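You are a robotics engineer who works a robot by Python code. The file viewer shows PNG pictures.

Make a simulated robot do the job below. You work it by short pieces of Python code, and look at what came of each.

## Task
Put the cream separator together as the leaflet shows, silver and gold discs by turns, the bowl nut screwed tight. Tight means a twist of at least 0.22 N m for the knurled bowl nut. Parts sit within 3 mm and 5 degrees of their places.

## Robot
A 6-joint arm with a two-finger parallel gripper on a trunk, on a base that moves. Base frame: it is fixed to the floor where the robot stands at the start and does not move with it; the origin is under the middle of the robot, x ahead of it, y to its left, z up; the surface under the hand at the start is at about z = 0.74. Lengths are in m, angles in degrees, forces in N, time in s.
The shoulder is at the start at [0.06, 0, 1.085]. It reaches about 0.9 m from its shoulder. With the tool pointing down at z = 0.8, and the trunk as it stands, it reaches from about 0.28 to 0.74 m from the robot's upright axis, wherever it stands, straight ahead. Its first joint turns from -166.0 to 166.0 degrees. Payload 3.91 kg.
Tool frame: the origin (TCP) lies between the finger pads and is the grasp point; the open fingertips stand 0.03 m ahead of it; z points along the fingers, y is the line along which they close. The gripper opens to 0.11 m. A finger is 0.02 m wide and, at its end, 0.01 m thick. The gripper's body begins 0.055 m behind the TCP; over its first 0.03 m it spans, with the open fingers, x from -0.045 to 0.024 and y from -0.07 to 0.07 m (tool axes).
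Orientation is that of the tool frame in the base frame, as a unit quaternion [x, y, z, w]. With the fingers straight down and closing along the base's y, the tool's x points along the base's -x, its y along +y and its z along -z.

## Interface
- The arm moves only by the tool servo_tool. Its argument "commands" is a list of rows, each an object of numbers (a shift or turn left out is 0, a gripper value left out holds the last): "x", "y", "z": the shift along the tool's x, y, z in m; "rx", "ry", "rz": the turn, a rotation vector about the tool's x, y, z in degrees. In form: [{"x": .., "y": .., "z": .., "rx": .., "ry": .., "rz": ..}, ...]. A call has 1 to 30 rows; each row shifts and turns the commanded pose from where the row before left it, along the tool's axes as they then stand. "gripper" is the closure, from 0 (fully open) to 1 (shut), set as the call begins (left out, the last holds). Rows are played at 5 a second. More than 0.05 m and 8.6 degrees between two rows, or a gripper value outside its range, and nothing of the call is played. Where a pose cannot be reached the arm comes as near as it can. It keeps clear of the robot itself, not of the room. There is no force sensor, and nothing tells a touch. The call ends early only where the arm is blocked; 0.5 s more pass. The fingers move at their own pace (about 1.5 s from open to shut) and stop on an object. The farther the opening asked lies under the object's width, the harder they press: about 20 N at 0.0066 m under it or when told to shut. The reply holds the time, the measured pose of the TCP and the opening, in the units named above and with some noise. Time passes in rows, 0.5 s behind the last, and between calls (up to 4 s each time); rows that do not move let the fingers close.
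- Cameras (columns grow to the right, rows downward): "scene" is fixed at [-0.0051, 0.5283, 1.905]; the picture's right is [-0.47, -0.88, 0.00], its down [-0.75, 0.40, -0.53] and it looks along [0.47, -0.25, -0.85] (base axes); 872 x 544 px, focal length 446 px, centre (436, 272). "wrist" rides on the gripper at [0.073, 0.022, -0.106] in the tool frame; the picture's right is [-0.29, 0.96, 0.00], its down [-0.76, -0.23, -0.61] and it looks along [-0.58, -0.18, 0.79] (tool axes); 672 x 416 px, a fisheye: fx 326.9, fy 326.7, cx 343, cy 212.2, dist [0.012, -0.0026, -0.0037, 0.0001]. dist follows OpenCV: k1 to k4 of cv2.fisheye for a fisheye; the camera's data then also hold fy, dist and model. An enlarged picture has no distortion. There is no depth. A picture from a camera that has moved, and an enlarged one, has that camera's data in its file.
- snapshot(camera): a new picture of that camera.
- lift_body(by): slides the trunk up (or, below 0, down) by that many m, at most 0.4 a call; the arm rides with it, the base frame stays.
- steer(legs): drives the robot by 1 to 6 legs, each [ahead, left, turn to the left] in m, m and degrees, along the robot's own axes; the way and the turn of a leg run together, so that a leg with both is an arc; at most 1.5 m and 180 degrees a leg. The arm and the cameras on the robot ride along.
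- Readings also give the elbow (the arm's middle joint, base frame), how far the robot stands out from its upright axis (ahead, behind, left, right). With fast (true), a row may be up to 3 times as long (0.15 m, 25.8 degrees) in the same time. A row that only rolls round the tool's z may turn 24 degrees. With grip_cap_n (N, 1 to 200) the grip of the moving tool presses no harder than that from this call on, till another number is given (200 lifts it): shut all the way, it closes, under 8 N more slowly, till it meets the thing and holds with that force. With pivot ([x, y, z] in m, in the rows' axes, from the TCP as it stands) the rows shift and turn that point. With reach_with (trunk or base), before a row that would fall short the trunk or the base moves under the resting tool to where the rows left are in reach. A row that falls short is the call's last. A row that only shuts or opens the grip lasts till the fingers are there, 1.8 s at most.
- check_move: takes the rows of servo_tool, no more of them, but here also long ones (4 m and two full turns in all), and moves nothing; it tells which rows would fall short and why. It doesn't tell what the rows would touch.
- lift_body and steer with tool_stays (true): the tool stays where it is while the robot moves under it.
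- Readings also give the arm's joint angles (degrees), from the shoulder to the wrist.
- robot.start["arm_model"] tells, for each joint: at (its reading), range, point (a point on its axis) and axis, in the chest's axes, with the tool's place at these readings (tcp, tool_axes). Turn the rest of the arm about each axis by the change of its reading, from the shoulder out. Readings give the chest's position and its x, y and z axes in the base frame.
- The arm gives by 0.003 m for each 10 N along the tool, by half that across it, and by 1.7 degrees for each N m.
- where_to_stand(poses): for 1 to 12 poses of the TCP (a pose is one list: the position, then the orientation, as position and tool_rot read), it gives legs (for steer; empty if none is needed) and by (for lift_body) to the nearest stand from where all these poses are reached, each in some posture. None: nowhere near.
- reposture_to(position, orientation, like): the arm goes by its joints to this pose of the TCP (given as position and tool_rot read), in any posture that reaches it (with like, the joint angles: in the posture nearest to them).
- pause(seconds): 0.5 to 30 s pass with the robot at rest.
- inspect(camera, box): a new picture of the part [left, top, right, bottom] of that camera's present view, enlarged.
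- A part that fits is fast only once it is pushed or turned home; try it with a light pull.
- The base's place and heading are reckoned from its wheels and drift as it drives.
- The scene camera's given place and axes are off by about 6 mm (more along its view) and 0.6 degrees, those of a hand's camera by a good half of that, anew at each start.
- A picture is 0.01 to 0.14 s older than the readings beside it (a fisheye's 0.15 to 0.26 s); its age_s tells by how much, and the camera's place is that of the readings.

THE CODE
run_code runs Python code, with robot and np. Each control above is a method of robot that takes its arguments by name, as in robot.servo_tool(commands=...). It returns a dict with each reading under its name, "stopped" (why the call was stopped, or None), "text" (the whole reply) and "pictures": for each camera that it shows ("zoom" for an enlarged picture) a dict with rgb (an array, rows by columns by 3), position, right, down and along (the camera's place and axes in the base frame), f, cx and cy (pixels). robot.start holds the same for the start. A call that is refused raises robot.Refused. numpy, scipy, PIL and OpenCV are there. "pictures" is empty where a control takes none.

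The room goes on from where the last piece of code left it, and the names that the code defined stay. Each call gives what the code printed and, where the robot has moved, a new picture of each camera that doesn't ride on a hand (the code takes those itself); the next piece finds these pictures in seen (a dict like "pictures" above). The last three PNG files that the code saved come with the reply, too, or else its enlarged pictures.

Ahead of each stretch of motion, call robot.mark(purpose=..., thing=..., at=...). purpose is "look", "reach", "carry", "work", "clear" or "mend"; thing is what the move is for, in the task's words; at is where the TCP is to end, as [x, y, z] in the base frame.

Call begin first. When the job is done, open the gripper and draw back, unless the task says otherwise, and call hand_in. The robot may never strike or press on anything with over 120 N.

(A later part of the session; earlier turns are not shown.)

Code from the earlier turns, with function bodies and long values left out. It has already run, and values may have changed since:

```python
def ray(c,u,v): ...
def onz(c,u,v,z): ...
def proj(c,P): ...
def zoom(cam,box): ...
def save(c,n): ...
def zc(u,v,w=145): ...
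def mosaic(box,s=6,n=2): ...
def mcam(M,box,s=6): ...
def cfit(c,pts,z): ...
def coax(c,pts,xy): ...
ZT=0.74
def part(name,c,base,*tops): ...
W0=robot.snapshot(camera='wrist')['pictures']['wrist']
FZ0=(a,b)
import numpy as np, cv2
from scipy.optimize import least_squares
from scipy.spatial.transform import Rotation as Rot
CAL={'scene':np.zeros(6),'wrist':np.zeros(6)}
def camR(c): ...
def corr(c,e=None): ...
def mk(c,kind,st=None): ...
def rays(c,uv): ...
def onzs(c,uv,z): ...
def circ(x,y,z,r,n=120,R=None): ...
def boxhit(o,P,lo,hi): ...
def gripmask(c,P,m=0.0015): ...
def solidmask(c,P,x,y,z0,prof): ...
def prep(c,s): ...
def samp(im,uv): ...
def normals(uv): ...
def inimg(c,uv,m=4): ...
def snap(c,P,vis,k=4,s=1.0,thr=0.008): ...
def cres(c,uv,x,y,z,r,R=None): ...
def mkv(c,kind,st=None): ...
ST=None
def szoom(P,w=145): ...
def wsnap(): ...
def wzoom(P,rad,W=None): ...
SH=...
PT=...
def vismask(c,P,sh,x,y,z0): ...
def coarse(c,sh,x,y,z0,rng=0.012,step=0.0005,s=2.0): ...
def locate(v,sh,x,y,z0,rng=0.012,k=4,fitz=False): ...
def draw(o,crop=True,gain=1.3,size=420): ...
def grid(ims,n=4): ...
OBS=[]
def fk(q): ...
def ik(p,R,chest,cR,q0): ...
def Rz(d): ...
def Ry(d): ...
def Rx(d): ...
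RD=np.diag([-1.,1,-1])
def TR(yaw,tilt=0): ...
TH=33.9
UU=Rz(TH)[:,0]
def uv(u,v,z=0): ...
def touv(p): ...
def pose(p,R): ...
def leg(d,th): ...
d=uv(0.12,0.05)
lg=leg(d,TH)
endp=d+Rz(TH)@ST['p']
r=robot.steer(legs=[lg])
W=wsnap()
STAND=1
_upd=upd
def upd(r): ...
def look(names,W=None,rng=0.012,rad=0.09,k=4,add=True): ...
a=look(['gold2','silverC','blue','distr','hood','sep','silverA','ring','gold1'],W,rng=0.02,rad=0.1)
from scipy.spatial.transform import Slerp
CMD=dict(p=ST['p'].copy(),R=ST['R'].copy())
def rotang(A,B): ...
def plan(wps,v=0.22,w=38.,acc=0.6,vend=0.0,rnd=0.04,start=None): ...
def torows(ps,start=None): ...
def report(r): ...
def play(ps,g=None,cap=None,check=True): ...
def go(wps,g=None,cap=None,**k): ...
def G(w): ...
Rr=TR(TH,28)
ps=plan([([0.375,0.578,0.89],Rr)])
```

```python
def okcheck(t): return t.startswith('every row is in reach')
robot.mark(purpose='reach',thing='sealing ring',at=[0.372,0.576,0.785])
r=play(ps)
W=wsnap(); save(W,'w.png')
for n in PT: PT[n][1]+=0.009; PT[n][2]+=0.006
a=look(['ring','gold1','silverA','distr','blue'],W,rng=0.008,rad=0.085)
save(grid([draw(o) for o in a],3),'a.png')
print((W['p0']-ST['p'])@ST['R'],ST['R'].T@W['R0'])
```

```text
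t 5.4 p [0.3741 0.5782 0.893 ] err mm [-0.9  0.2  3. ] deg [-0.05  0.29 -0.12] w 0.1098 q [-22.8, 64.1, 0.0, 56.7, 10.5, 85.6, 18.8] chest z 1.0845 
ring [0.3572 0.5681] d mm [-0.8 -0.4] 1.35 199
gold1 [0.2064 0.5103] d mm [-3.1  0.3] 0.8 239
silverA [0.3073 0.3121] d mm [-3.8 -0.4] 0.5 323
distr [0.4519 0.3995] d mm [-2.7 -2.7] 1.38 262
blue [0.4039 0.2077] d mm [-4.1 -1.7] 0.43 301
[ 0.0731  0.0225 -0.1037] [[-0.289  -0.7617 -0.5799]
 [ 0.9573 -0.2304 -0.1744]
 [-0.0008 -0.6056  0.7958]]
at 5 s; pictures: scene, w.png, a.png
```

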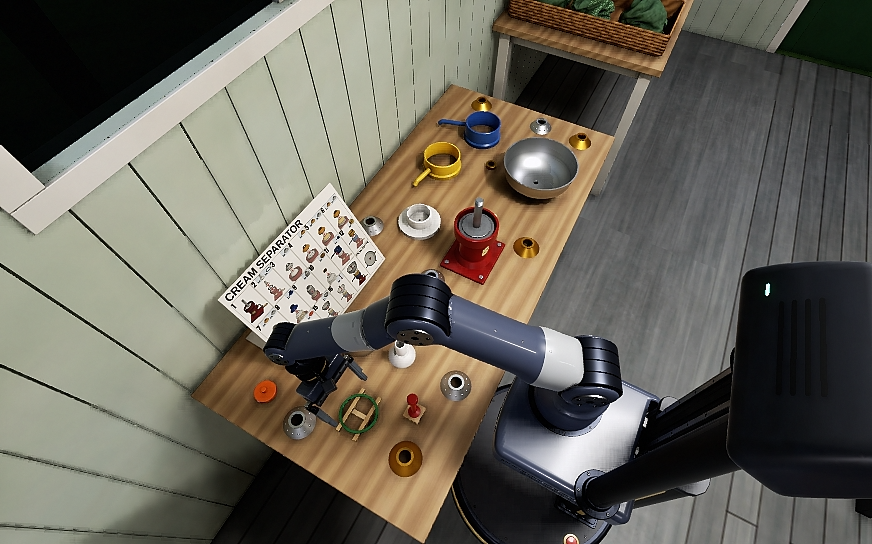

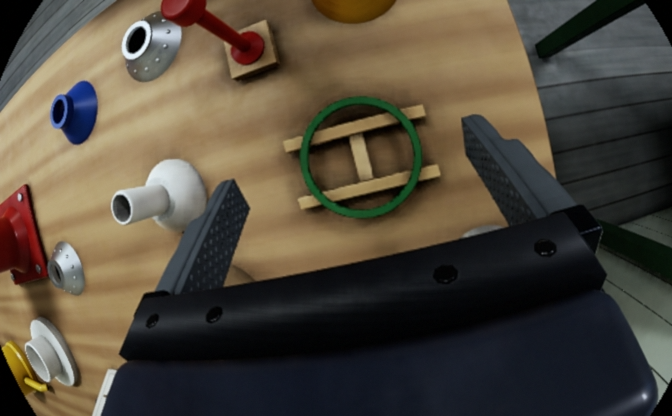

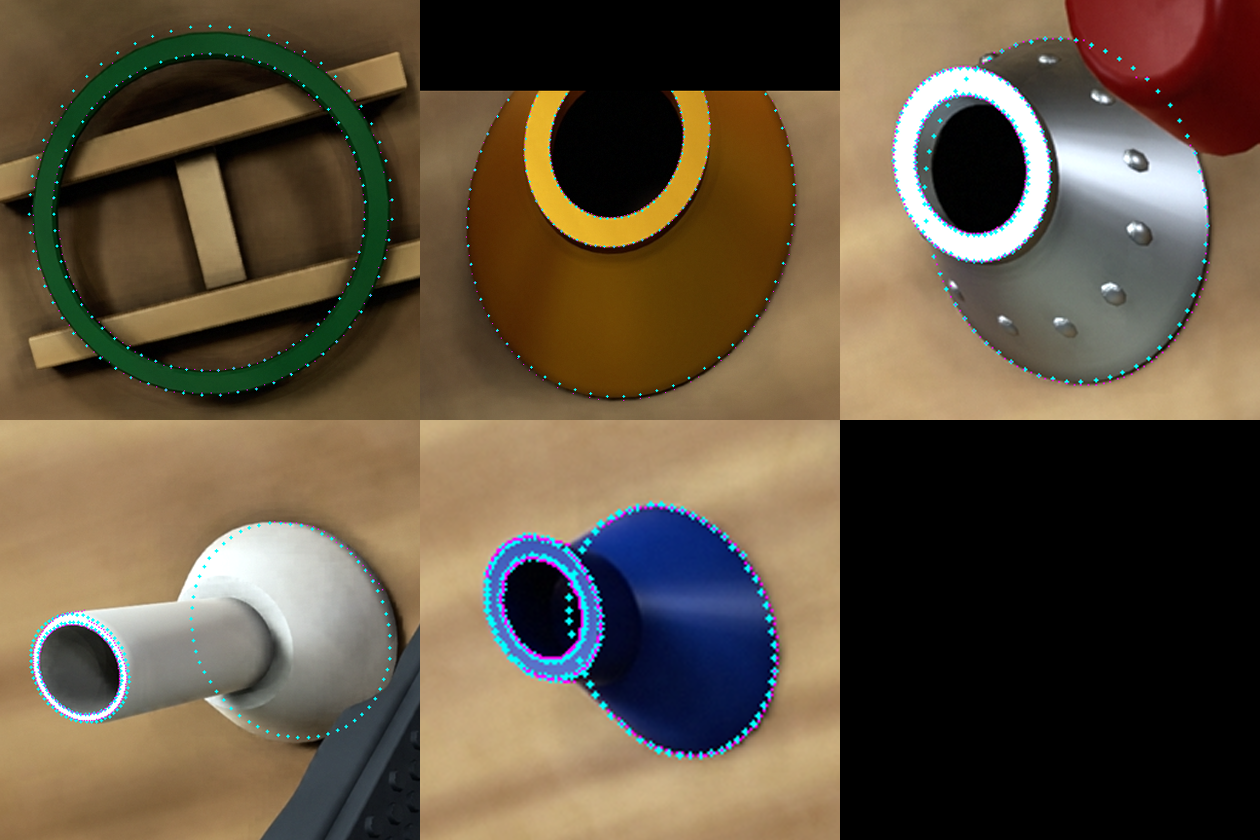

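```python
RTC0=RD.T@camR(robot.start['pictures'].get('wrist',W0))
PTC0=np.array([0.073,0.022,-0.106])
def toolcam(z,e=None):
    c=dict(z); c['R0']=RTC0; c['p0']=PTC0; c['kind']='wrist'; return corr(c,e)
def ony(c,u,v,y):
    d=rays(c,[u,v])[0]; return c['position']+d*(y-c['position'][1])/d[1]
a,b=FZ0
print([ony(toolcam(a),*p,-0.0549) for p in[(481,99),(552,217),(228,574),(432,530)]])
print([ony(toolcam(b),*p,0.0549) for p in[(90,182),(100,320),(385,532),(268,565)]])
# pictures of the corners, much enlarged
ims=[]
for z,p in((a,(481,99)),(a,(552,217)),(b,(90,182)),(b,(100,320))):
    M_=np.array([[6,0,210-6*p[0]],[0,6,210-6*p[1]]],float); im=cv2.warpAffine(cv2.convertScaleAbs(z['rgb'],alpha=2),M_,(420,420),flags=cv2.INTER_CUBIC); cv2.circle(im,(210,210),3,(255,0,0),-1); ims.append(im)
save(grid(ims),'c.png')
v=OBS[-5]['v']; sh=dict(c=[[0,0.0497],[0,0.0430]],prof=SH['ring']['prof']); o=locate(v,sh,0.357,0.568,0.754,rng=0.004,fitz=True); print(o['x'],o['y'],o['z'],o['med'])
save(draw(o,size=800,gain=1.8),'a.png')
```

```text
[array([ 0.0099, -0.0549,  0.0297]), array([-0.0097, -0.0549,  0.0297]), array([ 0.0099, -0.0549, -0.0433]), array([-0.0099, -0.0549, -0.0235])]
[array([0.0164, 0.0549, 0.0154]), array([-0.0017,  0.0549,  0.0151]), array([ 0.0161,  0.0549, -0.0488]), array([-0.0015,  0.0549, -0.0322])]
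0.35783558732794785 0.5681630250661263 0.7556582358167302 0.7094024962126677
at 5 s; pictures: c.png, a.png
```

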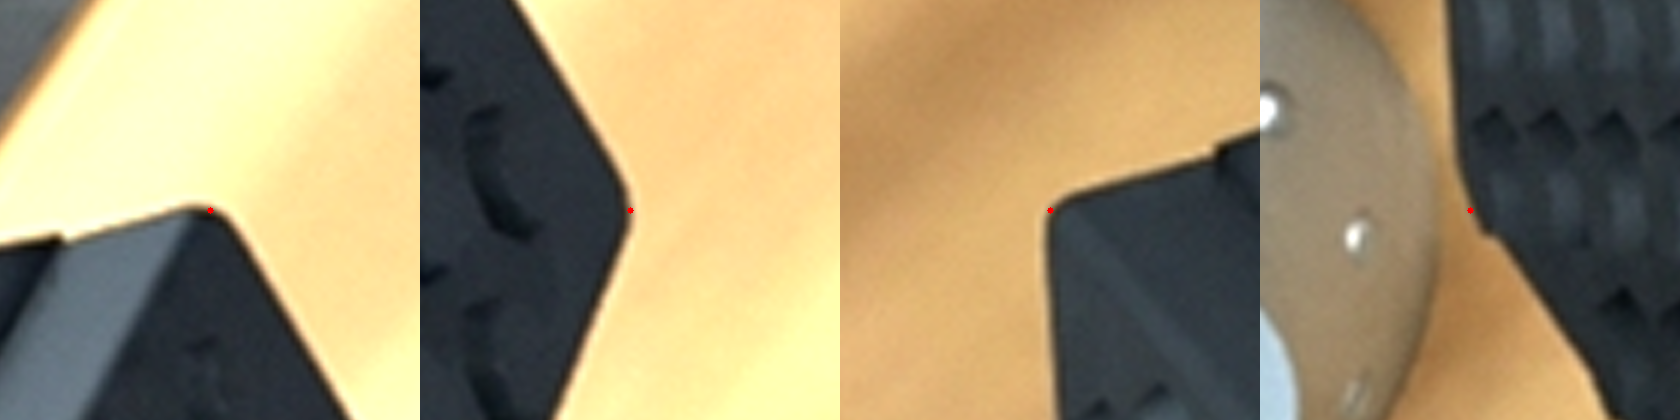

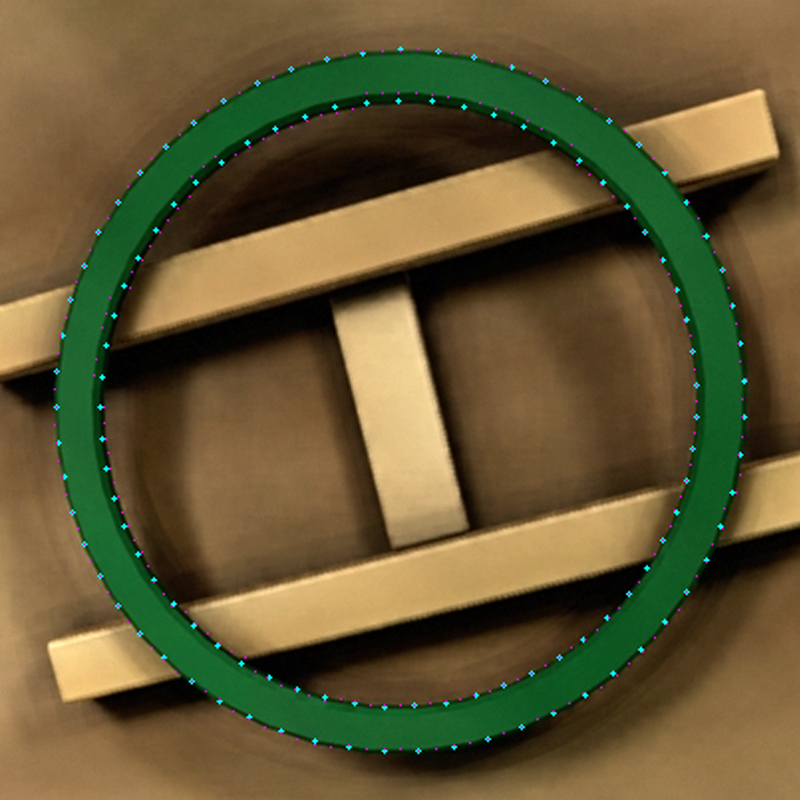

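```python
FOBS=[(FZ0[0],(481,99),(0.0098,-1,0.0298),0.1098),(FZ0[0],(552,217),(-0.0098,-1,0.0298),0.1098),(FZ0[1],(90,182),(0.0098,1,0.0298),0.1098),(FZ0[1],(99,317),(-0.0098,1,0.0298),0.1098)]
STD={0:np.zeros(3),1:np.zeros(3)}; REF=1
def camw(v,ew,es,std,dp=None):
    c=corr(v,es if v['kind']=='scene' else ew+(0 if dp is None else dp))
    if v['kind']=='wrist':
        s=std[v['st']['stand']]; R=Rz(np.degrees(s[2])); c['position']=R@c['position']+[s[0],s[1],0]
        for k in('right','down','along'): c[k]=R@c[k]
    return c
def bundle(obs,wfin=1.0,skip=(),verbose=True,sub=2):
    global ZT
    names=sorted({o['name'] for o in obs}); shp=sorted({PT[n][0] for n in names}); poses=sorted({o['v']['st']['t'] for o in obs if o['v']['kind']=='wrist'})
    stds=sorted({o['v']['st']['stand'] for o in obs if o['v']['kind']=='wrist'}-{REF})
    x0=[];ix={}
    def add(k,v): ix[k]=slice(len(x0),len(x0)+len(v)); x0.extend(v)
    add('w',CAL['wrist']);add('s',CAL['scene']);add('zt',[ZT]);add('fd',[0.0005])
    for s in stds: add(('std',s),STD[s])
    for n in names: add(n,PT[n][1:3])
    for s in shp: add(('sh',s),np.ravel(SH[s]['c']))
    for t in poses: add(('p',t),np.zeros(6))
    x0=np.array(x0)
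    def f(x,per=False):
        std={REF:np.zeros(3),**{s:x[ix[('std',s)]] for s in stds}}; out=[];pr=[]
        for o in obs:
            v=o['v']; c=camw(v,x[ix['w']],x[ix['s']],std,x[ix[('p',v['st']['t'])]] if v['kind']=='wrist' else None)
            n=o['name']; cs=x[ix[('sh',PT[n][0])]].reshape(-1,2); xy=x[ix[n]]
            r=np.concatenate([cres(c,e[::sub],xy[0],xy[1],x[ix['zt']][0]+z,rr) for j,(e,(z,rr)) in enumerate(zip(o['E'],cs)) if len(e) and (PT[n][0],j) not in skip])
            out.append(r)
        if per: return out
        out=[np.sign(r)*np.sqrt(2*0.49*np.log1p(r*r/0.49/2)*2)/2.0 for r in out]
        for z,p,(fx,sg,fz),w in FOBS:
            pr.append(wfin*(proj(toolcam(z,x[ix['w']]),np.array([fx,sg*(w/2+x[ix['fd']][0]),fz]))-p)/3)
        pr.append(x[ix['w']]/np.r_[[0.003]*3,[0.006]*3]);pr.append(x[ix['s']]/np.r_[[0.01]*3,[0.015]*3]);pr.append((x[ix['fd']]-0.0005)/0.0005)
        for t in poses: pr.append(x[ix[('p',t)]]/np.r_[[0.0002]*3,[0.0005]*3])
        for s in shp: pr.append((x[ix[('sh',s)]]-x0[ix[('sh',s)]])/0.01)
        if 'disc' in shp: pr.append([(x[ix[('sh','disc')]][0]-0.0005)/0.0001])
        return np.concatenate(out+pr)
    s=least_squares(f,x0,x_scale=0.001,max_nfev=25); x=s.x; sd=np.sqrt(np.diag(np.linalg.pinv(s.jac.T@s.jac)))
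    if verbose:
        for k in ix:
            if k in('w','s','zt','fd') or isinstance(k,tuple): print(k,(x[ix[k]]*1e3).round(2),'+-',(sd[ix[k]]*1e3).round(2) if k[0]!='p' else '')
        print([(o['name'],o['v']['kind'][0],round(float(np.median(abs(r))),2)) for o,r in zip(obs,f(x,True))])
        print('fingers',[(proj(toolcam(z,x[ix['w']]),np.array([fx,sg*(w/2+x[ix['fd']][0]),fz]))-p).round(1) for z,p,(fx,sg,fz),w in FOBS])
    def apply():
        global ZT
        CAL['wrist']=x[ix['w']].copy();CAL['scene']=x[ix['s']].copy();ZT=float(x[ix['zt']][0])
        for s_ in stds: STD[s_]=x[ix[('std',s_)]].copy()
        for n in names: PT[n][1:3]=x[ix[n]].tolist()
        for s_ in shp: SH[s_]['c']=x[ix[('sh',s_)]].reshape(-1,2).tolist()
    return apply
import time;t0=time.time()
use=[o for o in OBS if PT[o['name']][0] in('disc','blue','hood')]
ap=bundle(use,wfin=0); print(time.time()-t0)
ap=bundle(use,wfin=1)
```

```text
w [ 0.62  8.42 -4.06  2.24 -1.55 -3.7 ] +- [2.77 1.87 1.12 0.66 1.27 1.8 ]
s [-10.96  -6.06  -8.67   4.43   0.09   3.75] +- [2.26 2.74 2.94 0.78 1.44 1.95]
zt [744.63] +- [0.91]
fd [0.5] +- [0.5]
('std', 0) [ 2.24 -0.3  -6.09] +- [1.77 0.77 0.68]
('sh', 'blue') [ 0.49 41.8  35.11 21.26 35.3  15.18] +- [0.24 0.11 0.23 0.07 0.23 0.05]
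('sh', 'disc') [ 0.5  41.95 27.06 21.26 27.19 15.2 ] +- [0.1  0.1  0.14 0.06 0.14 0.04]
('sh', 'hood') [94.55 27.76 95.67 11.61 60.22 49.06] +- [0.32 0.09 0.32 0.06 0.28 0.13]
('p', 0.0) [-0.    0.09 -0.11  0.08  0.66  0.51] +- 
('p', 2.1) [ 0.24 -0.16 -0.03  0.51 -0.24  0.14] +- 
('p', 5.4) [-0.23  0.11  0.12 -0.58 -0.44 -0.67] +- 
[('gold1', 's', 0.15), ('silverA', 's', 0.17), ('silverB', 's', 0.17), ('blue', 's', 0.16), ('hood', 's', 0.17), ('silverC', 's', 0.2), ('silverD', 's', 0.19), ('gold3', 's', 0.14), ('silverE', 's', 0.19), ('gold2', 'w', 0.29), ('silverC', 'w', 0.11), ('blue', 'w', 0.15), ('hood', 'w', 0.18), ('silverB', 'w', 0.23), ('gold2', 'w', 0.27), ('silverC', 'w', 0.14), ('blue', 'w', 0.14), ('hood', 'w', 0.2), ('silverA', 'w', 0.21), ('gold1', 'w', 0.16), ('gold4', 's', 0.12), ('gold1', 'w', 0.14), ('silverA', 'w', 0.28), ('blue', 'w', 0.29)]
fingers [array([  6.1, -59. ]), array([  3.5, -57.5]), array([-40.4, -44.4]), array([-37.7, -46.3])]
20.134655475616455
w [-1.76  0.97 -0.35  2.75  0.28 -6.68] +- [0.25 0.24 0.76 0.65 1.07 1.48]
s [-5.52 -0.31  3.84  4.04 -1.52  0.43] +- [1.25 1.01 1.26 0.78 1.28 1.61]
zt [742.65] +- [0.79]
fd [2.] +- [0.3]
('std', 0) [ 3.73  0.34 -5.78] +- [0.76 0.6  0.68]
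('sh', 'blue') [ 0.46 41.38 34.75 21.05 34.94 15.03] +- [0.24 0.06 0.22 0.05 0.22 0.04]
('sh', 'disc') [ 0.5  41.53 26.8  21.04 26.93 15.05] +- [0.1  0.05 0.13 0.03 0.13 0.03]
('sh', 'hood') [93.53 27.47 94.65 11.49 59.53 48.56] +- [0.24 0.06 0.25 0.05 0.25 0.08]
('p', 0.0) [-0.    0.08 -0.11  0.1   0.78  0.6 ] +- 
('p', 2.1) [ 0.47 -0.31 -0.21  0.89  0.25  0.23] +- 
('p', 5.4) [-0.47  0.31  0.24 -1.06 -1.01 -0.95] +- 
[('gold1', 's', 0.17), ('silverA', 's', 0.18), ('silverB', 's', 0.18), ('blue', 's', 0.16), ('hood', 's', 0.17), ('silverC', 's', 0.2), ('silverD', 's', 0.18), ('gold3', 's', 0.13), ('silverE', 's', 0.18), ('gold2', 'w', 0.31), ('silverC', 'w', 0.13), ('blue', 'w', 0.16), ('hood', 'w', 0.17), ('silverB', 'w', 0.24), ('gold2', 'w', 0.27), ('silverC', 'w', 0.15), ('blue', 'w', 0.16), ('hood', 'w', 0.21), ('silverA', 'w', 0.21), ('gold1', 'w', 0.15), ('gold4', 's', 0.12), ('gold1', 'w', 0.17), ('silverA', 'w', 0.28), ('blue', 'w', 0.3)]
fingers [array([ 1.9, -2.9]), array([ 0.5, -2.5]), array([-1.2,  2.3]), array([-1.6,  0.5])]
at 5 s; pictures: none, as the robot has not moved
```

```python
ap()
def tri(v1,p1,v2,p2):
    A=np.zeros((3,3));b=np.zeros(3)
    for v,p in((v1,p1),(v2,p2)):
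        c=corr(v);d=rays(c,p)[0];d/=np.linalg.norm(d);M_=np.eye(3)-np.outer(d,d);A+=M_;b+=M_@c['position']
    return np.linalg.solve(A,b)
ro=[o for o in OBS if o['name']=='ring']
for zt in(0.754,0.757,0.760):
    print(zt)
    for o in ro:
        c=corr(o['v']); oo=locate(o['v'],dict(c=[[0,0.0497],[0,0.043]],prof=SH['ring']['prof']),0.358,0.568,0.757,rng=0.006,k=5)
        print('  ',[cfit(c,e,zt) for e in oo['E']])
zs=szoom([0.65,0.06,0.93]); save(cv2.convertScaleAbs(cv2.resize(zs['rgb'][:,200:680],None,fx=2.2,fy=2.2,interpolation=cv2.INTER_CUBIC),alpha=1.5),'a.png'); ZS=zs
zr=szoom([0.358,0.568,0.755]); save(cv2.convertScaleAbs(cv2.resize(zr['rgb'][80:470,250:640],None,fx=2.5,fy=2.5,interpolation=cv2.INTER_CUBIC),alpha=1.7),'b.png')
so=[o for o in OBS if o['name']=='sep']; save(cv2.convertScaleAbs(np.hstack([o['v']['rgb'] for o in so[1:]]),alpha=1.4),'c.png')
```

```text
0.754
   [array([0.3605, 0.5655, 0.754 , 0.0497]), array([0.3603, 0.5656, 0.754 , 0.0429])]
   [array([0.361 , 0.5668, 0.754 , 0.0501]), array([0.3608, 0.5664, 0.754 , 0.0429])]
   [array([0.3587, 0.5661, 0.754 , 0.0502]), array([0.3584, 0.5662, 0.754 , 0.0434])]
0.757
   [array([0.3596, 0.5654, 0.757 , 0.0495]), array([0.3594, 0.5655, 0.757 , 0.0428])]
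   [array([0.3604, 0.5657, 0.757 , 0.0498]), array([0.3602, 0.5653, 0.757 , 0.0426])]
   [array([0.3586, 0.5664, 0.757 , 0.0496]), array([0.3583, 0.5665, 0.757 , 0.0429])]
0.76
   [array([0.3587, 0.5654, 0.76  , 0.0494]), array([0.3584, 0.5654, 0.76  , 0.0427])]
   [array([0.3598, 0.5645, 0.76  , 0.0495]), array([0.3596, 0.5642, 0.76  , 0.0424])]
   [array([0.3585, 0.5666, 0.76  , 0.0491]), array([0.3582, 0.5667, 0.76  , 0.0424])]
at 5 s; pictures: a.png, b.png, c.png
```

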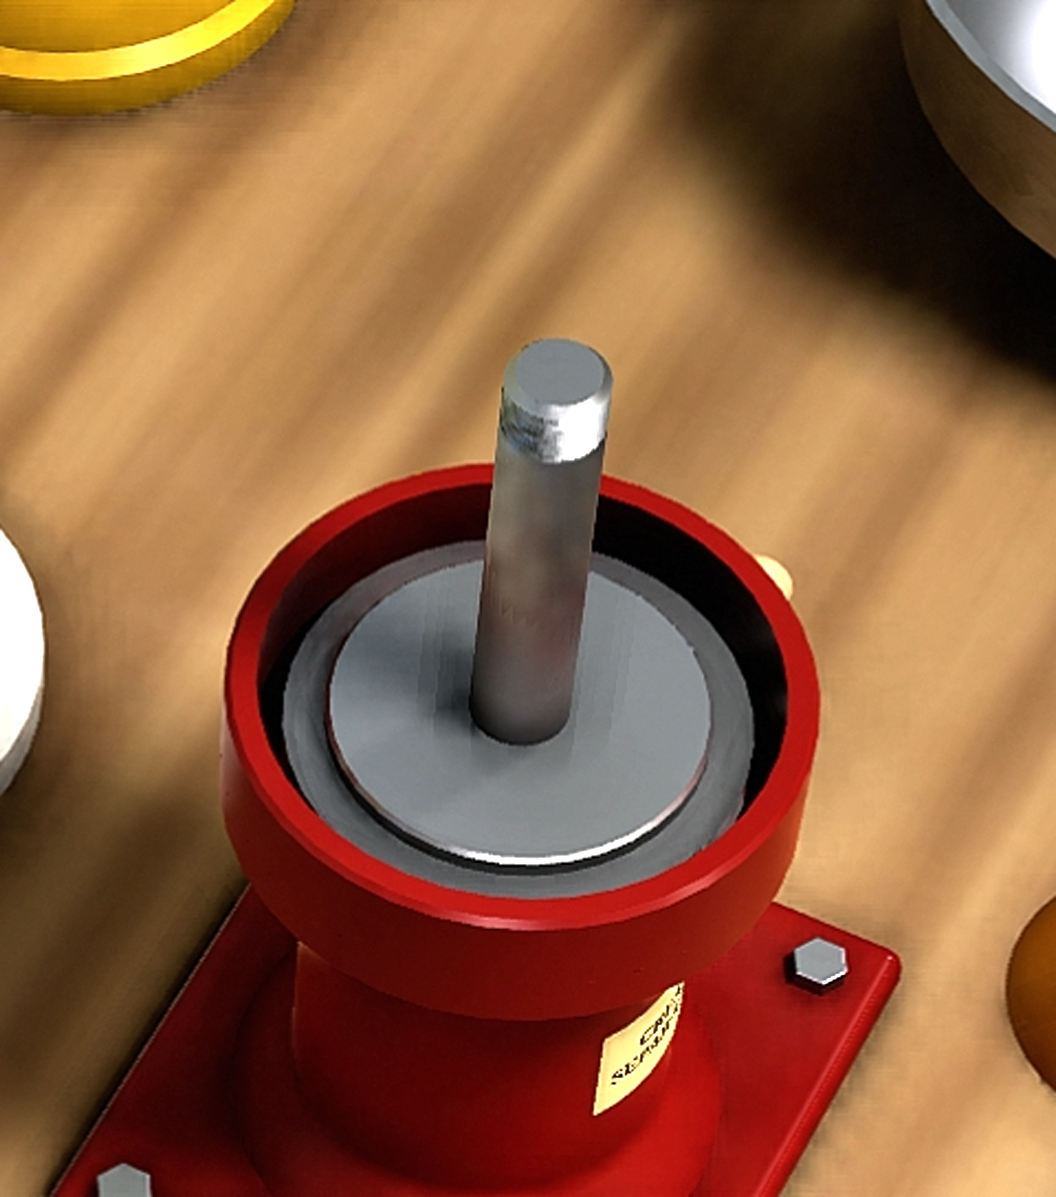

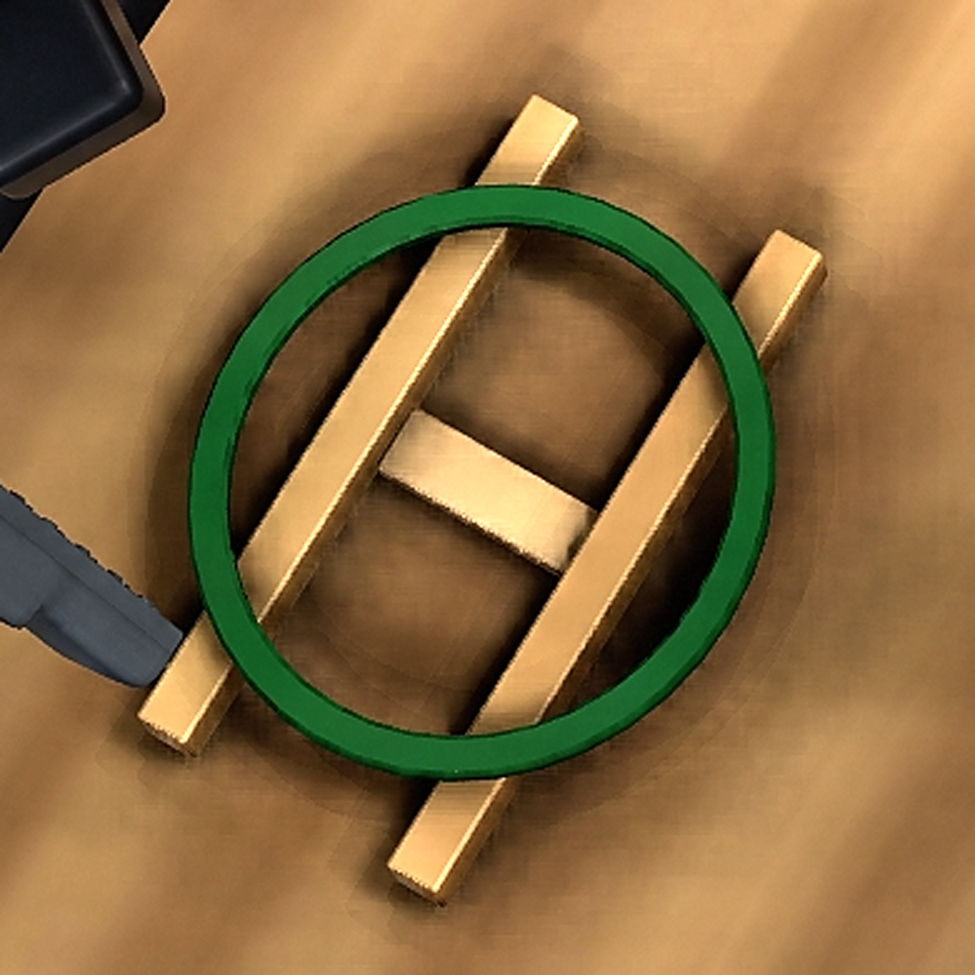

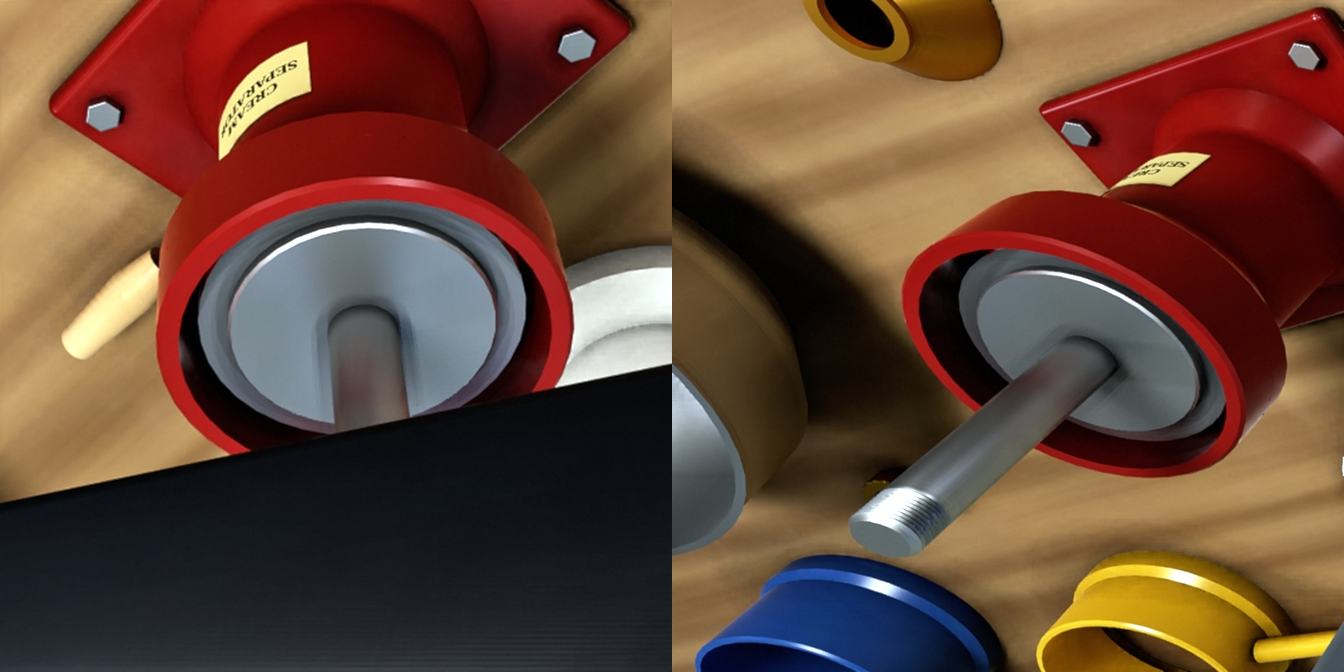

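```python
def camc(v):
    return camw(v,CAL['wrist'],CAL['scene'],STD)
def fitmulti(data,x0):
    f=lambda p:np.concatenate([cres(camc(v),np.array(e,float),*p) for v,e in data])
    s=least_squares(f,x0,loss='soft_l1',x_scale=0.001); return s.x,np.median(abs(s.fun))
T1=lambda pts:[(200+x/2.2,y/2.2) for x,y in pts]
v0,v1=so[1]['v'],so[2]['v']; T2=lambda pts:[(x-672,y) for x,y in pts]
def refine(data,x0,k=2.5):
    p,m=fitmulti(data,x0)
    d2=[]
    for v,e in data:
        c=camc(v);P=circ(*p,180); vis=solidmask(c,P,p[0],p[1],0.89,[(0,0.0125),(0.12,0.0125)]) if p[3]>0.02 else np.ones(180,bool); vis&=gripmask(c,P); d2.append((v,snap(c,P,vis,k,s=0.7)))
    p2,m2=fitmulti(d2,p); print(p,round(m,2),p2,round(m2,2)); return p2
print('housing inner');refine([(ZS,T1([(258,680),(789,700),(520,898),(470,484),(340,836),(720,822),(680,533)])),(v0,[(181,330),(553,318),(368,199),(260,234),(480,230)]),(v1,T2([(920,290),(1227,395),(1030,249),(1150,463),(1150,294)]))],[0.65,0.06,0.9,0.057])
print('platform');refine([(ZS,T1([(331,700),(710,712),(520,857),(450,564),(400,823),(650,815)])),(v0,[(235,320),(495,320),(365,229),(290,408),(450,402)]),(v1,T2([(976,310),(1195,385),(1050,273),(1130,431)]))],[0.65,0.06,0.9,0.041])
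print('flange');refine([(ZS,T1([(283,715),(753,740),(450,543),(680,595),(320,620)])),(v0,[(199,320),(527,315),(290,421),(470,405),(215,375)]),(v1,T2([(959,300),(1130,441),(1010,385),(1210,415)]))],[0.65,0.06,0.89,0.051])
print('spindle top');refine([(ZS,T1([(511,371),(603,374),(558,339),(556,404)])),(v1,T2([(858,530),(911,549),(880,523),(888,557)]))],[0.65,0.06,1.0,0.009])
print('spindle foot');print(fitmulti([(ZS,T1([(471,705),(570,706),(520,745),(490,735)])),(v0,[(329,335),(399,335),(364,305)]),(v1,T2([(1075,337),(1118,367),(1100,343)]))],[0.65,0.06,0.9,0.011]))
print('housing outer');print(fitmulti([(ZS,T1([(225,690),(819,700),(520,930),(470,464),(330,864),(700,522)])),(v0,[(157,340),(573,325),(368,176),(230,453)]),(v1,T2([(903,295),(1243,405),(1030,232),(1160,477)]))],[0.65,0.06,0.9,0.064]))
```

```text
housing inner
[0.6492 0.0605 0.9049 0.0568] 1.0 [0.6489 0.0609 0.906  0.0567] 0.32
platform
[0.6483 0.0612 0.8997 0.0408] 0.81 [0.6488 0.0609 0.8991 0.0409] 0.29
flange
[0.6485 0.0606 0.8944 0.0507] 0.86 [0.6493 0.0605 0.8936 0.0509] 0.35
spindle top
[0.6503 0.0609 1.0047 0.0085] 0.6 [0.649 0.061 1.006 0.009] 0.16
spindle foot
(array([0.649 , 0.0606, 0.8988, 0.0109]), np.float64(0.46019834389536374))
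housing outer
(array([0.649 , 0.0602, 0.9032, 0.0635]), np.float64(0.712438179873139))
at 5 s; pictures: none, as the robot has not moved
```

```python
SEP=np.array([0.649,0.0608])
def camtool(W):
    R=W['R0']@RTC0.T; return W['p0']-R@PTC0,R
LOG=[]
def report(r,sync=True):
    upd(r); rp,rR=ST['p'].copy(),ST['R'].copy()
    p,R=camtool(mk(robot.snapshot(camera='wrist')['pictures']['wrist'],'wrist')); ST['p'],ST['R']=p,R
    e=(p-CMD['p'])*1e3; a=np.degrees(Rot.from_matrix(R@CMD['R'].T).as_rotvec()); LOG.append((rp,rR,p,R,CMD['p'].copy()))
    print('t',r['t'],'p',p,'err mm',e.round(1),'deg',a.round(2),'read-cam',((rp-p)*1e3).round(1),'w',ST['w'],'q',ST['q'],'chz',ST['chest'][2],'STOPPED '+str(r['stopped']) if r['stopped'] else '')
def sync(): CMD['p'],CMD['R']=ST['p'].copy(),ST['R'].copy()
p,R=camtool(W); print(p,CMD['p'],np.degrees(Rot.from_matrix(R@CMD['R'].T).as_rotvec()))
ST['p'],ST['R']=p,R; sync()
ringc=np.array([0.3586,0.5664,0])
tg=ringc+0.0088*UU+[0,0,0.783]
robot.mark(purpose='reach',thing='sealing ring',at=tg.tolist())
go([(tg+[0,0,0.025],Rr)])
W=wsnap(); save(W,'w.png')
v=wzoom([*ringc[:2],0.759],0.068,W)
SH['ring']['c']=[[0,0.0493],[0,0.0430]]
o=locate(v,'ring',*ringc[:2],0.759,rng=0.003,k=5,fitz=True); print(o['x'],o['y'],o['z'],o['med'])
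save(draw(o,size=800,gain=1.8),'a.png')
```

```text
[0.3725 0.5782 0.8909] [0.375 0.578 0.89 ] [ 0.0304  0.4614 -0.1168]
t 6.6 p [0.3666 0.5705 0.8072] err mm [ 0.7 -0.8 -0.8] deg [-0.   -0.14 -0.09] read-cam [ 1.2  0.9 -0.4] w 0.1098 q [-23.1, 71.9, 0.0, 57.4, 10.4, 76.8, 17.6] chz 1.0845 
0.35883484073465044 0.5651723908749412 0.7537172163185922 1.130823303575989
at 7 s; pictures: scene, w.png, a.png
```

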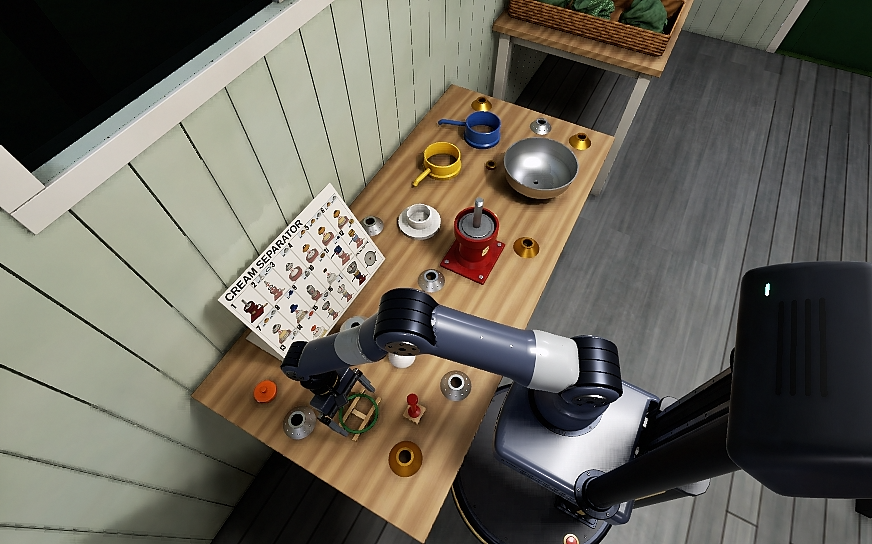

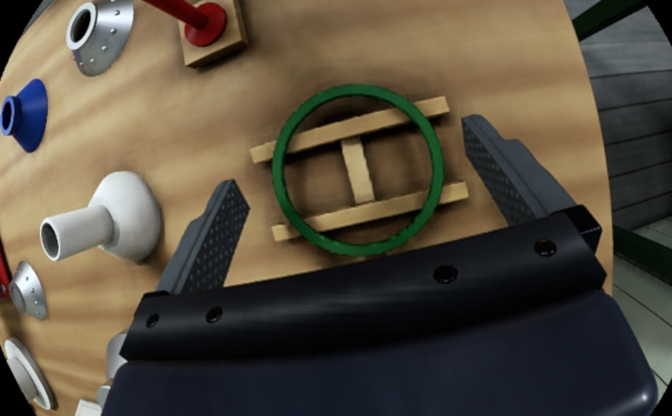

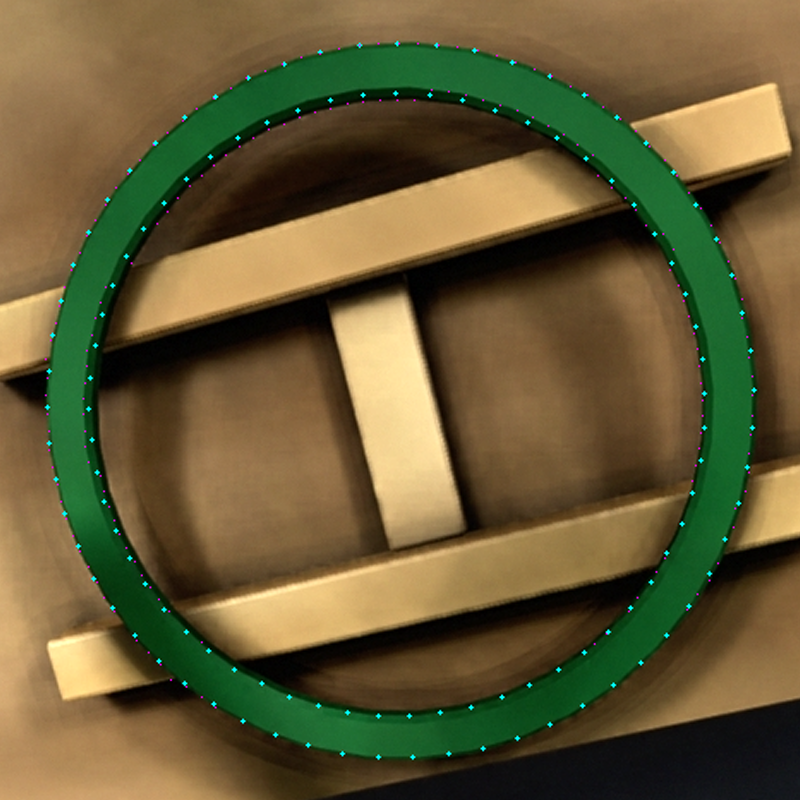

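```python
SH['ring']['c']=[[0.016,0.0493]]
OBS[:]=[o for o in OBS if o['name']!='ring' or o['v']['kind']=='x']
for vv_ in [ro[2]['v'],v]:
    o=locate(vv_,'ring',0.3587,0.566,ZT,rng=0.002,k=5); o['name']='ring'; OBS.append(o); print(o['x'],o['y'],o['med'])
PT['ring'][1:]=[0.3587,0.566]
a=look(['silverA','blue'],W,rng=0.004,rad=0.07)
use=[o for o in OBS if PT[o['name']][0] in('disc','blue','ring')]
ap=bundle(use,wfin=1,sub=3)
```

```text
0.3584956568731561 0.5664719739861274 0.4985582983200827
0.35961060421720004 0.5665513713152923 1.3162519730225055
silverA [0.3109 0.317 ] d mm [0.1 6.2] 1.12 320
blue [0.4047 0.2143] d mm [-3.1  6.3] 1.85 196
w [-1.83  1.42 -2.15  3.54  0.43 -6.35] +- [0.26 0.24 0.78 0.75 1.11 1.55]
s [-7.26 -1.77 -1.88  3.29  0.45 -0.65] +- [1.77 1.36 1.17 1.08 1.61 1.72]
zt [741.1] +- [0.77]
fd [2.57] +- [0.31]
('std', 0) [ 3.92 -2.23 -5.16] +- [0.81 0.6  0.71]
('sh', 'blue') [ 0.17 41.6  34.82 21.15 35.07 15.1 ] +- [0.26 0.07 0.25 0.05 0.24 0.05]
('sh', 'disc') [ 0.5  41.75 26.94 21.16 27.1  15.12] +- [0.1  0.05 0.14 0.03 0.14 0.03]
('sh', 'ring') [21.88 48.61] +- [1.93 0.4 ]
('p', 0.0) [-0.    0.04 -0.05  0.02  0.48  0.37] +- 
('p', 2.1) [ 0.21 -0.28 -0.33  1.07  0.25  0.18] +- 
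('p', 5.4) [-0.08  0.19  1.04 -1.54  0.76  0.05] +- 
('p', 6.6) [-0.13  0.19 -0.78  0.35 -1.48 -0.71] +- 
[('gold1', 's', 0.1), ('silverA', 's', 0.22), ('silverB', 's', 0.17), ('blue', 's', 0.15), ('silverC', 's', 0.21), ('silverD', 's', 0.19), ('gold3', 's', 0.18), ('silverE', 's', 0.25), ('gold2', 'w', 0.34), ('silverC', 'w', 0.15), ('blue', 'w', 0.17), ('silverB', 'w', 0.24), ('gold2', 'w', 0.27), ('silverC', 'w', 0.16), ('blue', 'w', 0.19), ('silverA', 'w', 0.22), ('gold1', 'w', 0.17), ('gold4', 's', 0.14), ('gold1', 'w', 0.28), ('silverA', 'w', 0.44), ('blue', 'w', 0.3), ('ring', 'w', 0.53), ('ring', 'w', 1.65), ('silverA', 'w', 0.36), ('blue', 'w', 1.2)]
fingers [array([ 3.1, -2.7]), array([ 0.9, -3.5]), array([-1.9,  2.7]), array([-2.4, -0.7])]
at 7 s; pictures: 117_zoom.png, 118_zoom.png
```

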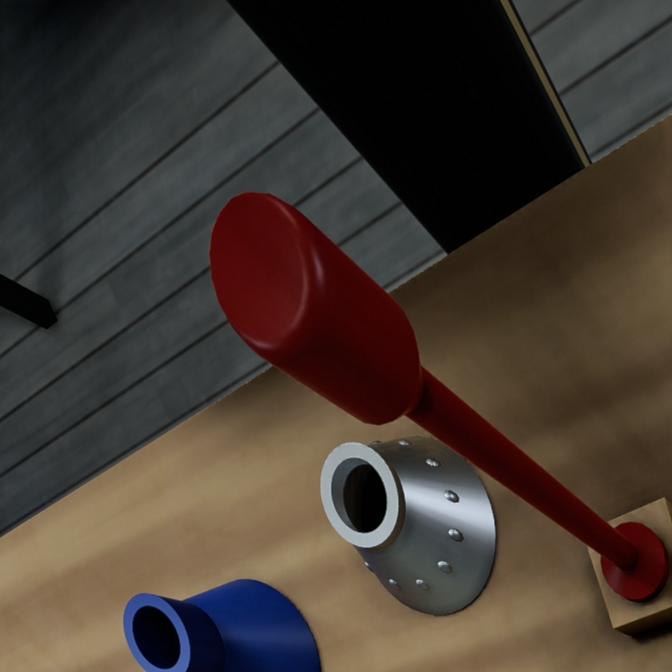

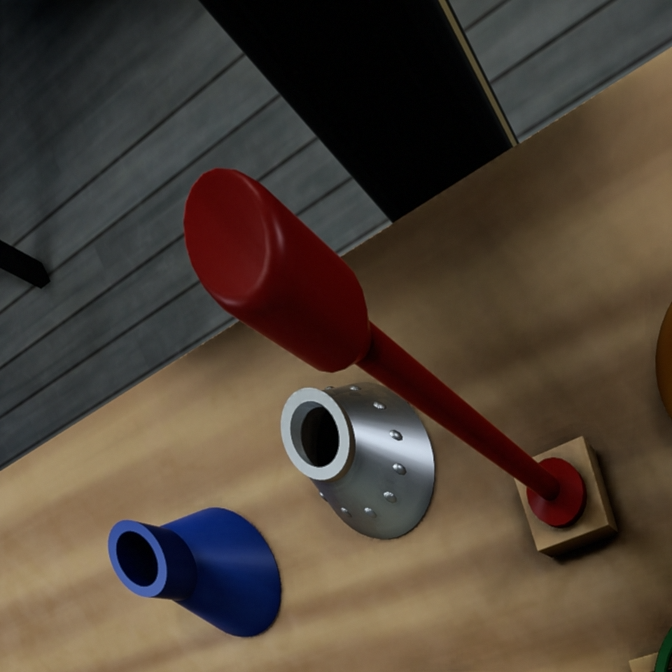

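```python
def ringnow():
    W=wsnap(); v=wzoom([0.3587,0.566,0.759],0.068,W)
    o=locate(v,dict(c=[[0,0.0493]],prof=SH['ring']['prof']),0.3587,0.566,0.755,rng=0.002,k=6,fitz=True)
    print(W['p0'],W['along'],W['right'],W['age_s'],'ring',np.round([o['x'],o['y'],o['z'],o['med']],4), 'px',o['E'][0].mean(0),v['f'],v['cx'])
print(v['p0'],v['along'])
ringnow()
for i in range(2):
    r=robot.pause(seconds=0.5); report(r); ringnow()
```

```text
[0.3418 0.5806 0.935 ] [ 0.2173 -0.0694 -0.9736]
[0.3418 0.5806 0.935 ] [ 0.2173 -0.0694 -0.9736] [-0.3196  0.9375 -0.1381] 0.229 ring [0.3588 0.5654 0.7542 0.2501] px [319.8534 303.3352] 760.4 296.8
t 7.1 p [0.3667 0.5705 0.8077] err mm [ 0.8 -0.8 -0.3] deg [ 0.03 -0.19 -0.11] read-cam [ 1.2  1.  -0.4] w 0.1098 q [-23.1, 71.8, 0.0, 57.5, 10.4, 76.8, 17.6] chz 1.0845 
[0.3418 0.5805 0.9355] [ 0.2181 -0.0688 -0.9735] [-0.3192  0.9377 -0.1378] 0.237 ring [0.3594 0.5659 0.7587 0.2655] px [319.92   302.2399] 764.3 298.3
t 7.6 p [0.3674 0.5717 0.8088] err mm [1.5 0.4 0.8] deg [ 0.09 -0.37 -0.09] read-cam [ 1.1 -0.2 -0.8] w 0.1098 q [-23.1, 71.8, 0.0, 57.5, 10.4, 76.8, 17.6] chz 1.0845 
[0.3421 0.5816 0.9365] [ 0.2212 -0.0678 -0.9729] [-0.319   0.9377 -0.1378] 0.212 ring [0.3603 0.5672 0.7596 0.2694] px [324.7963 309.0779] 765.9 302.7
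at 8 s; pictures: scene, 120_zoom.png, 124_zoom.png, 128_zoom.png
```

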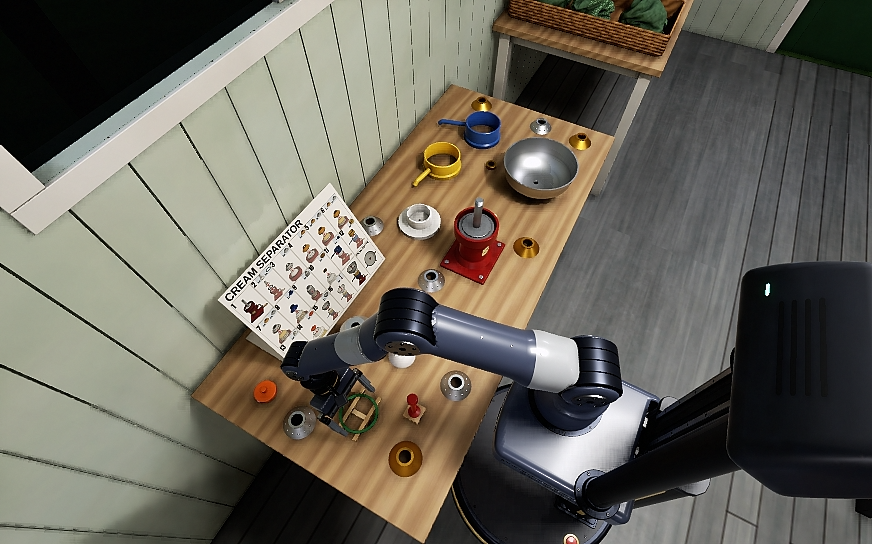

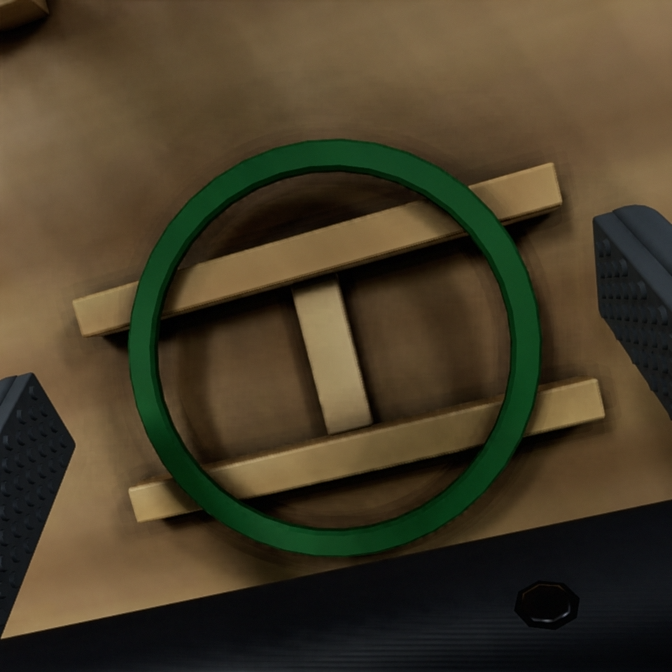

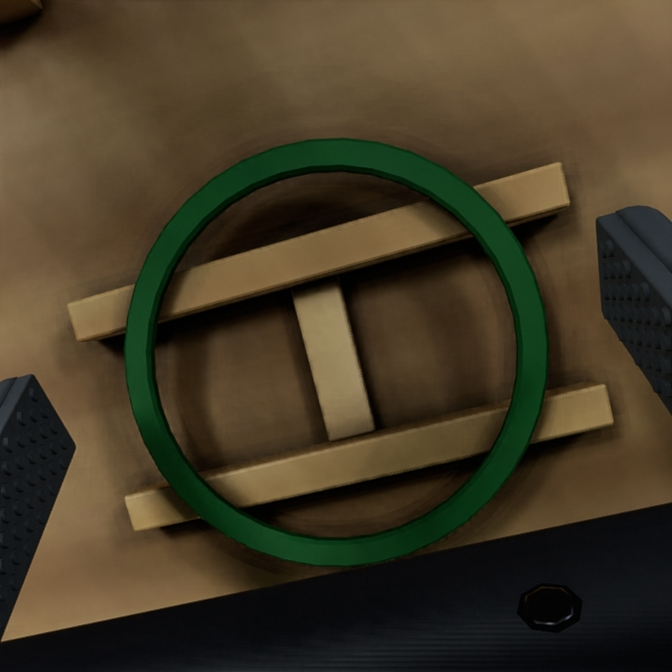

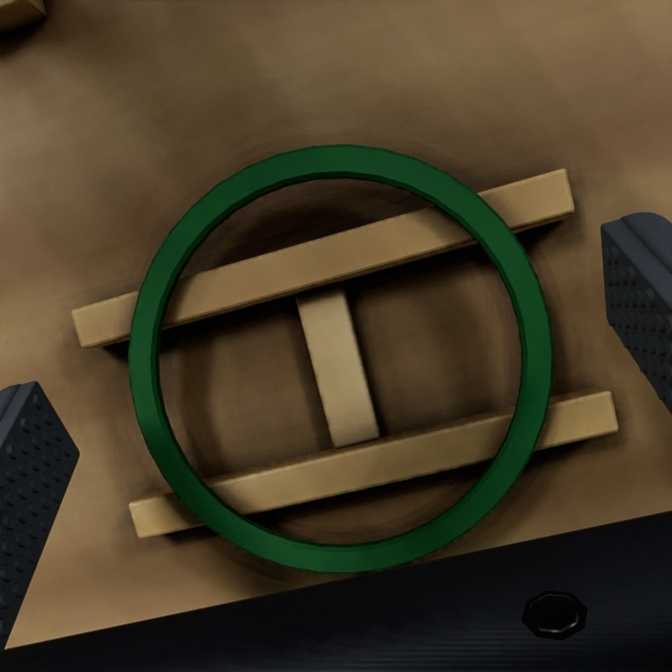

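```python
OBS[:]=[o for o in OBS if not(o['v']['kind']=='wrist' and o['v']['st']['t']==6.6)]
CMD['p']=CMD['p']+np.array([0.0014,-0.0002,-0.0003]); CMD['R']=Rot.from_rotvec(np.radians([0.04,-0.23,-0.1])).as_matrix()@CMD['R']
def report(r,gain=0.25):
    upd(r); rp,rR=ST['p'].copy(),ST['R'].copy()
    p,R=camtool(mk(robot.snapshot(camera='wrist')['pictures']['wrist'],'wrist'))
    LOG.append((r['t'],rp,rR,p,R,CMD['p'].copy(),CMD['R'].copy()))
    e=(p+rp)/2-CMD['p']; a=(Rot.from_matrix(R@CMD['R'].T).as_rotvec()+Rot.from_matrix(rR@CMD['R'].T).as_rotvec())/2
    print('t',r['t'],'cmd',CMD['p'],'err mm',(e*1e3).round(1),'deg',np.degrees(a).round(2),'r-c',((rp-p)*1e3).round(1),'w',ST['w'],'q',ST['q'],'chz',ST['chest'][2],'STOPPED '+str(r['stopped']) if r['stopped'] else '')
    ST['meas']=((p+rp)/2,Rot.from_rotvec(a).as_matrix()@CMD['R'])
    CMD['p']=CMD['p']+gain*e; CMD['R']=Rot.from_rotvec(gain*a).as_matrix()@CMD['R']
    ST['p'],ST['R']=CMD['p'].copy(),CMD['R'].copy()
def mkv(c,kind,st=None):
    c=mk(c,kind,st); c['cache']={}
    if kind=='wrist': c['R0']=st['R']@RTC0; c['p0']=st['p']+st['R']@PTC0
    return c
def play(ps,g=None,cap=None,check=True,hold=0,gain=0.25):
    ps=list(ps)+[ps[-1]]*hold
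    rows=torows(ps); assert len(rows)<=30,len(rows)
    if g is not None:
        for x in rows: x['gripper']=float(g)
    if check:
        t=robot.check_move(commands=rows)['text']
        if not okcheck(t): print('CHECK',t); raise RuntimeError('check')
    kw={} if cap is None else dict(grip_cap_n=cap)
    r=robot.servo_tool(commands=rows,**kw); CMD['p'],CMD['R']=ps[-1][0].copy(),ps[-1][1].copy(); report(r,0 if r['stopped'] else gain)
    if r['stopped']: print(r['text']); raise RuntimeError('stopped')
    return r
def go(wps,g=None,cap=None,hold=0,gain=0.25,**k): return play(plan(wps,**k),g,cap,hold=hold,gain=gain)
def grip(g,cap=None,gain=0):
    kw={} if cap is None else dict(grip_cap_n=cap)
    r=robot.servo_tool(commands=[dict(gripper=float(g))],**kw); report(r,gain); return r
go([(CMD['p']+[0,0,-0.0246],None)],v=0.08)
grip(1.0,cap=12)
W=wsnap(); save(W,'w.png')
v=wzoom([0.3587,0.566,0.759],0.068,W); save(cv2.convertScaleAbs(v['rgb'],alpha=1.6),'a.png')
zr=szoom([0.358,0.568,0.755]); save(cv2.convertScaleAbs(zr['rgb'],alpha=1.7),'b.png')
```

```text
t 8.5 cmd [0.3673 0.5711 0.7831] err mm [ 1.5  0.4 -0.6] deg [ 0.05 -0.06  0.06] r-c [ 0.4 -0.9  0.3] w 0.1098 q [-22.9, 75.0, 0.0, 55.9, 10.4, 75.2, 17.2] chz 1.0845 
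Traceback (most recent call last):
  File "code20", line 34, in <module>
    grip(1.0,cap=12)
    ~~~~^^^^^^^^^^^^
  File "code20", line 32, in grip
    r=robot.servo_tool(commands=[dict(gripper=float(g))],**kw); report(r,gain); return r
Refused: a row must be an object with the names that the interface gives
at 9 s; pictures: scene
```

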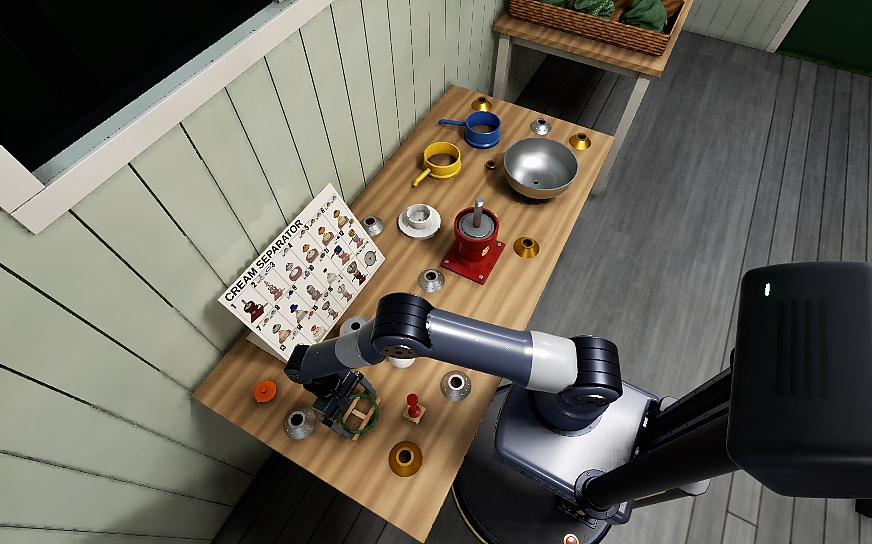

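```python
def play(ps,g=None,cap=None,check=True,hold=0,gain=0.25):
    ps=list(ps)+[ps[-1]]*hold
    rows=torows(ps); assert len(rows)<=30,len(rows)
    if check:
        t=robot.check_move(commands=rows)['text']
        if not okcheck(t): print('CHECK',t); raise RuntimeError('check')
    kw={} if cap is None else dict(grip_cap_n=cap)
    if g is not None: kw['gripper']=float(g)
    r=robot.servo_tool(commands=rows,**kw); CMD['p'],CMD['R']=ps[-1][0].copy(),ps[-1][1].copy(); report(r,0 if r['stopped'] else gain)
    if r['stopped']: print(r['text']); raise RuntimeError('stopped')
    return r
def grip(g,cap=None,gain=0):
    kw={} if cap is None else dict(grip_cap_n=cap)
    r=robot.servo_tool(commands=[dict(x=0.0)],gripper=float(g),**kw); report(r,gain); return r
grip(1.0,cap=12)
W=wsnap(); save(W,'w.png')
v=wzoom([0.3587,0.566,0.759],0.068,W); save(cv2.convertScaleAbs(v['rgb'],alpha=1.6),'a.png')
zr=szoom([0.358,0.568,0.755]); save(cv2.convertScaleAbs(zr['rgb'],alpha=1.7),'b.png')
```

```text
t 9.5 cmd [0.3677 0.5712 0.7829] err mm [ 1.5 -1.  -0.3] deg [-0.27  0.08  0.07] r-c [-0.1  1.2  0.5] w 0.0983 q [-22.9, 75.1, 0.0, 55.7, 10.3, 75.6, 17.4] chz 1.0845
at 10 s; pictures: scene, w.png, a.png, b.png
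```

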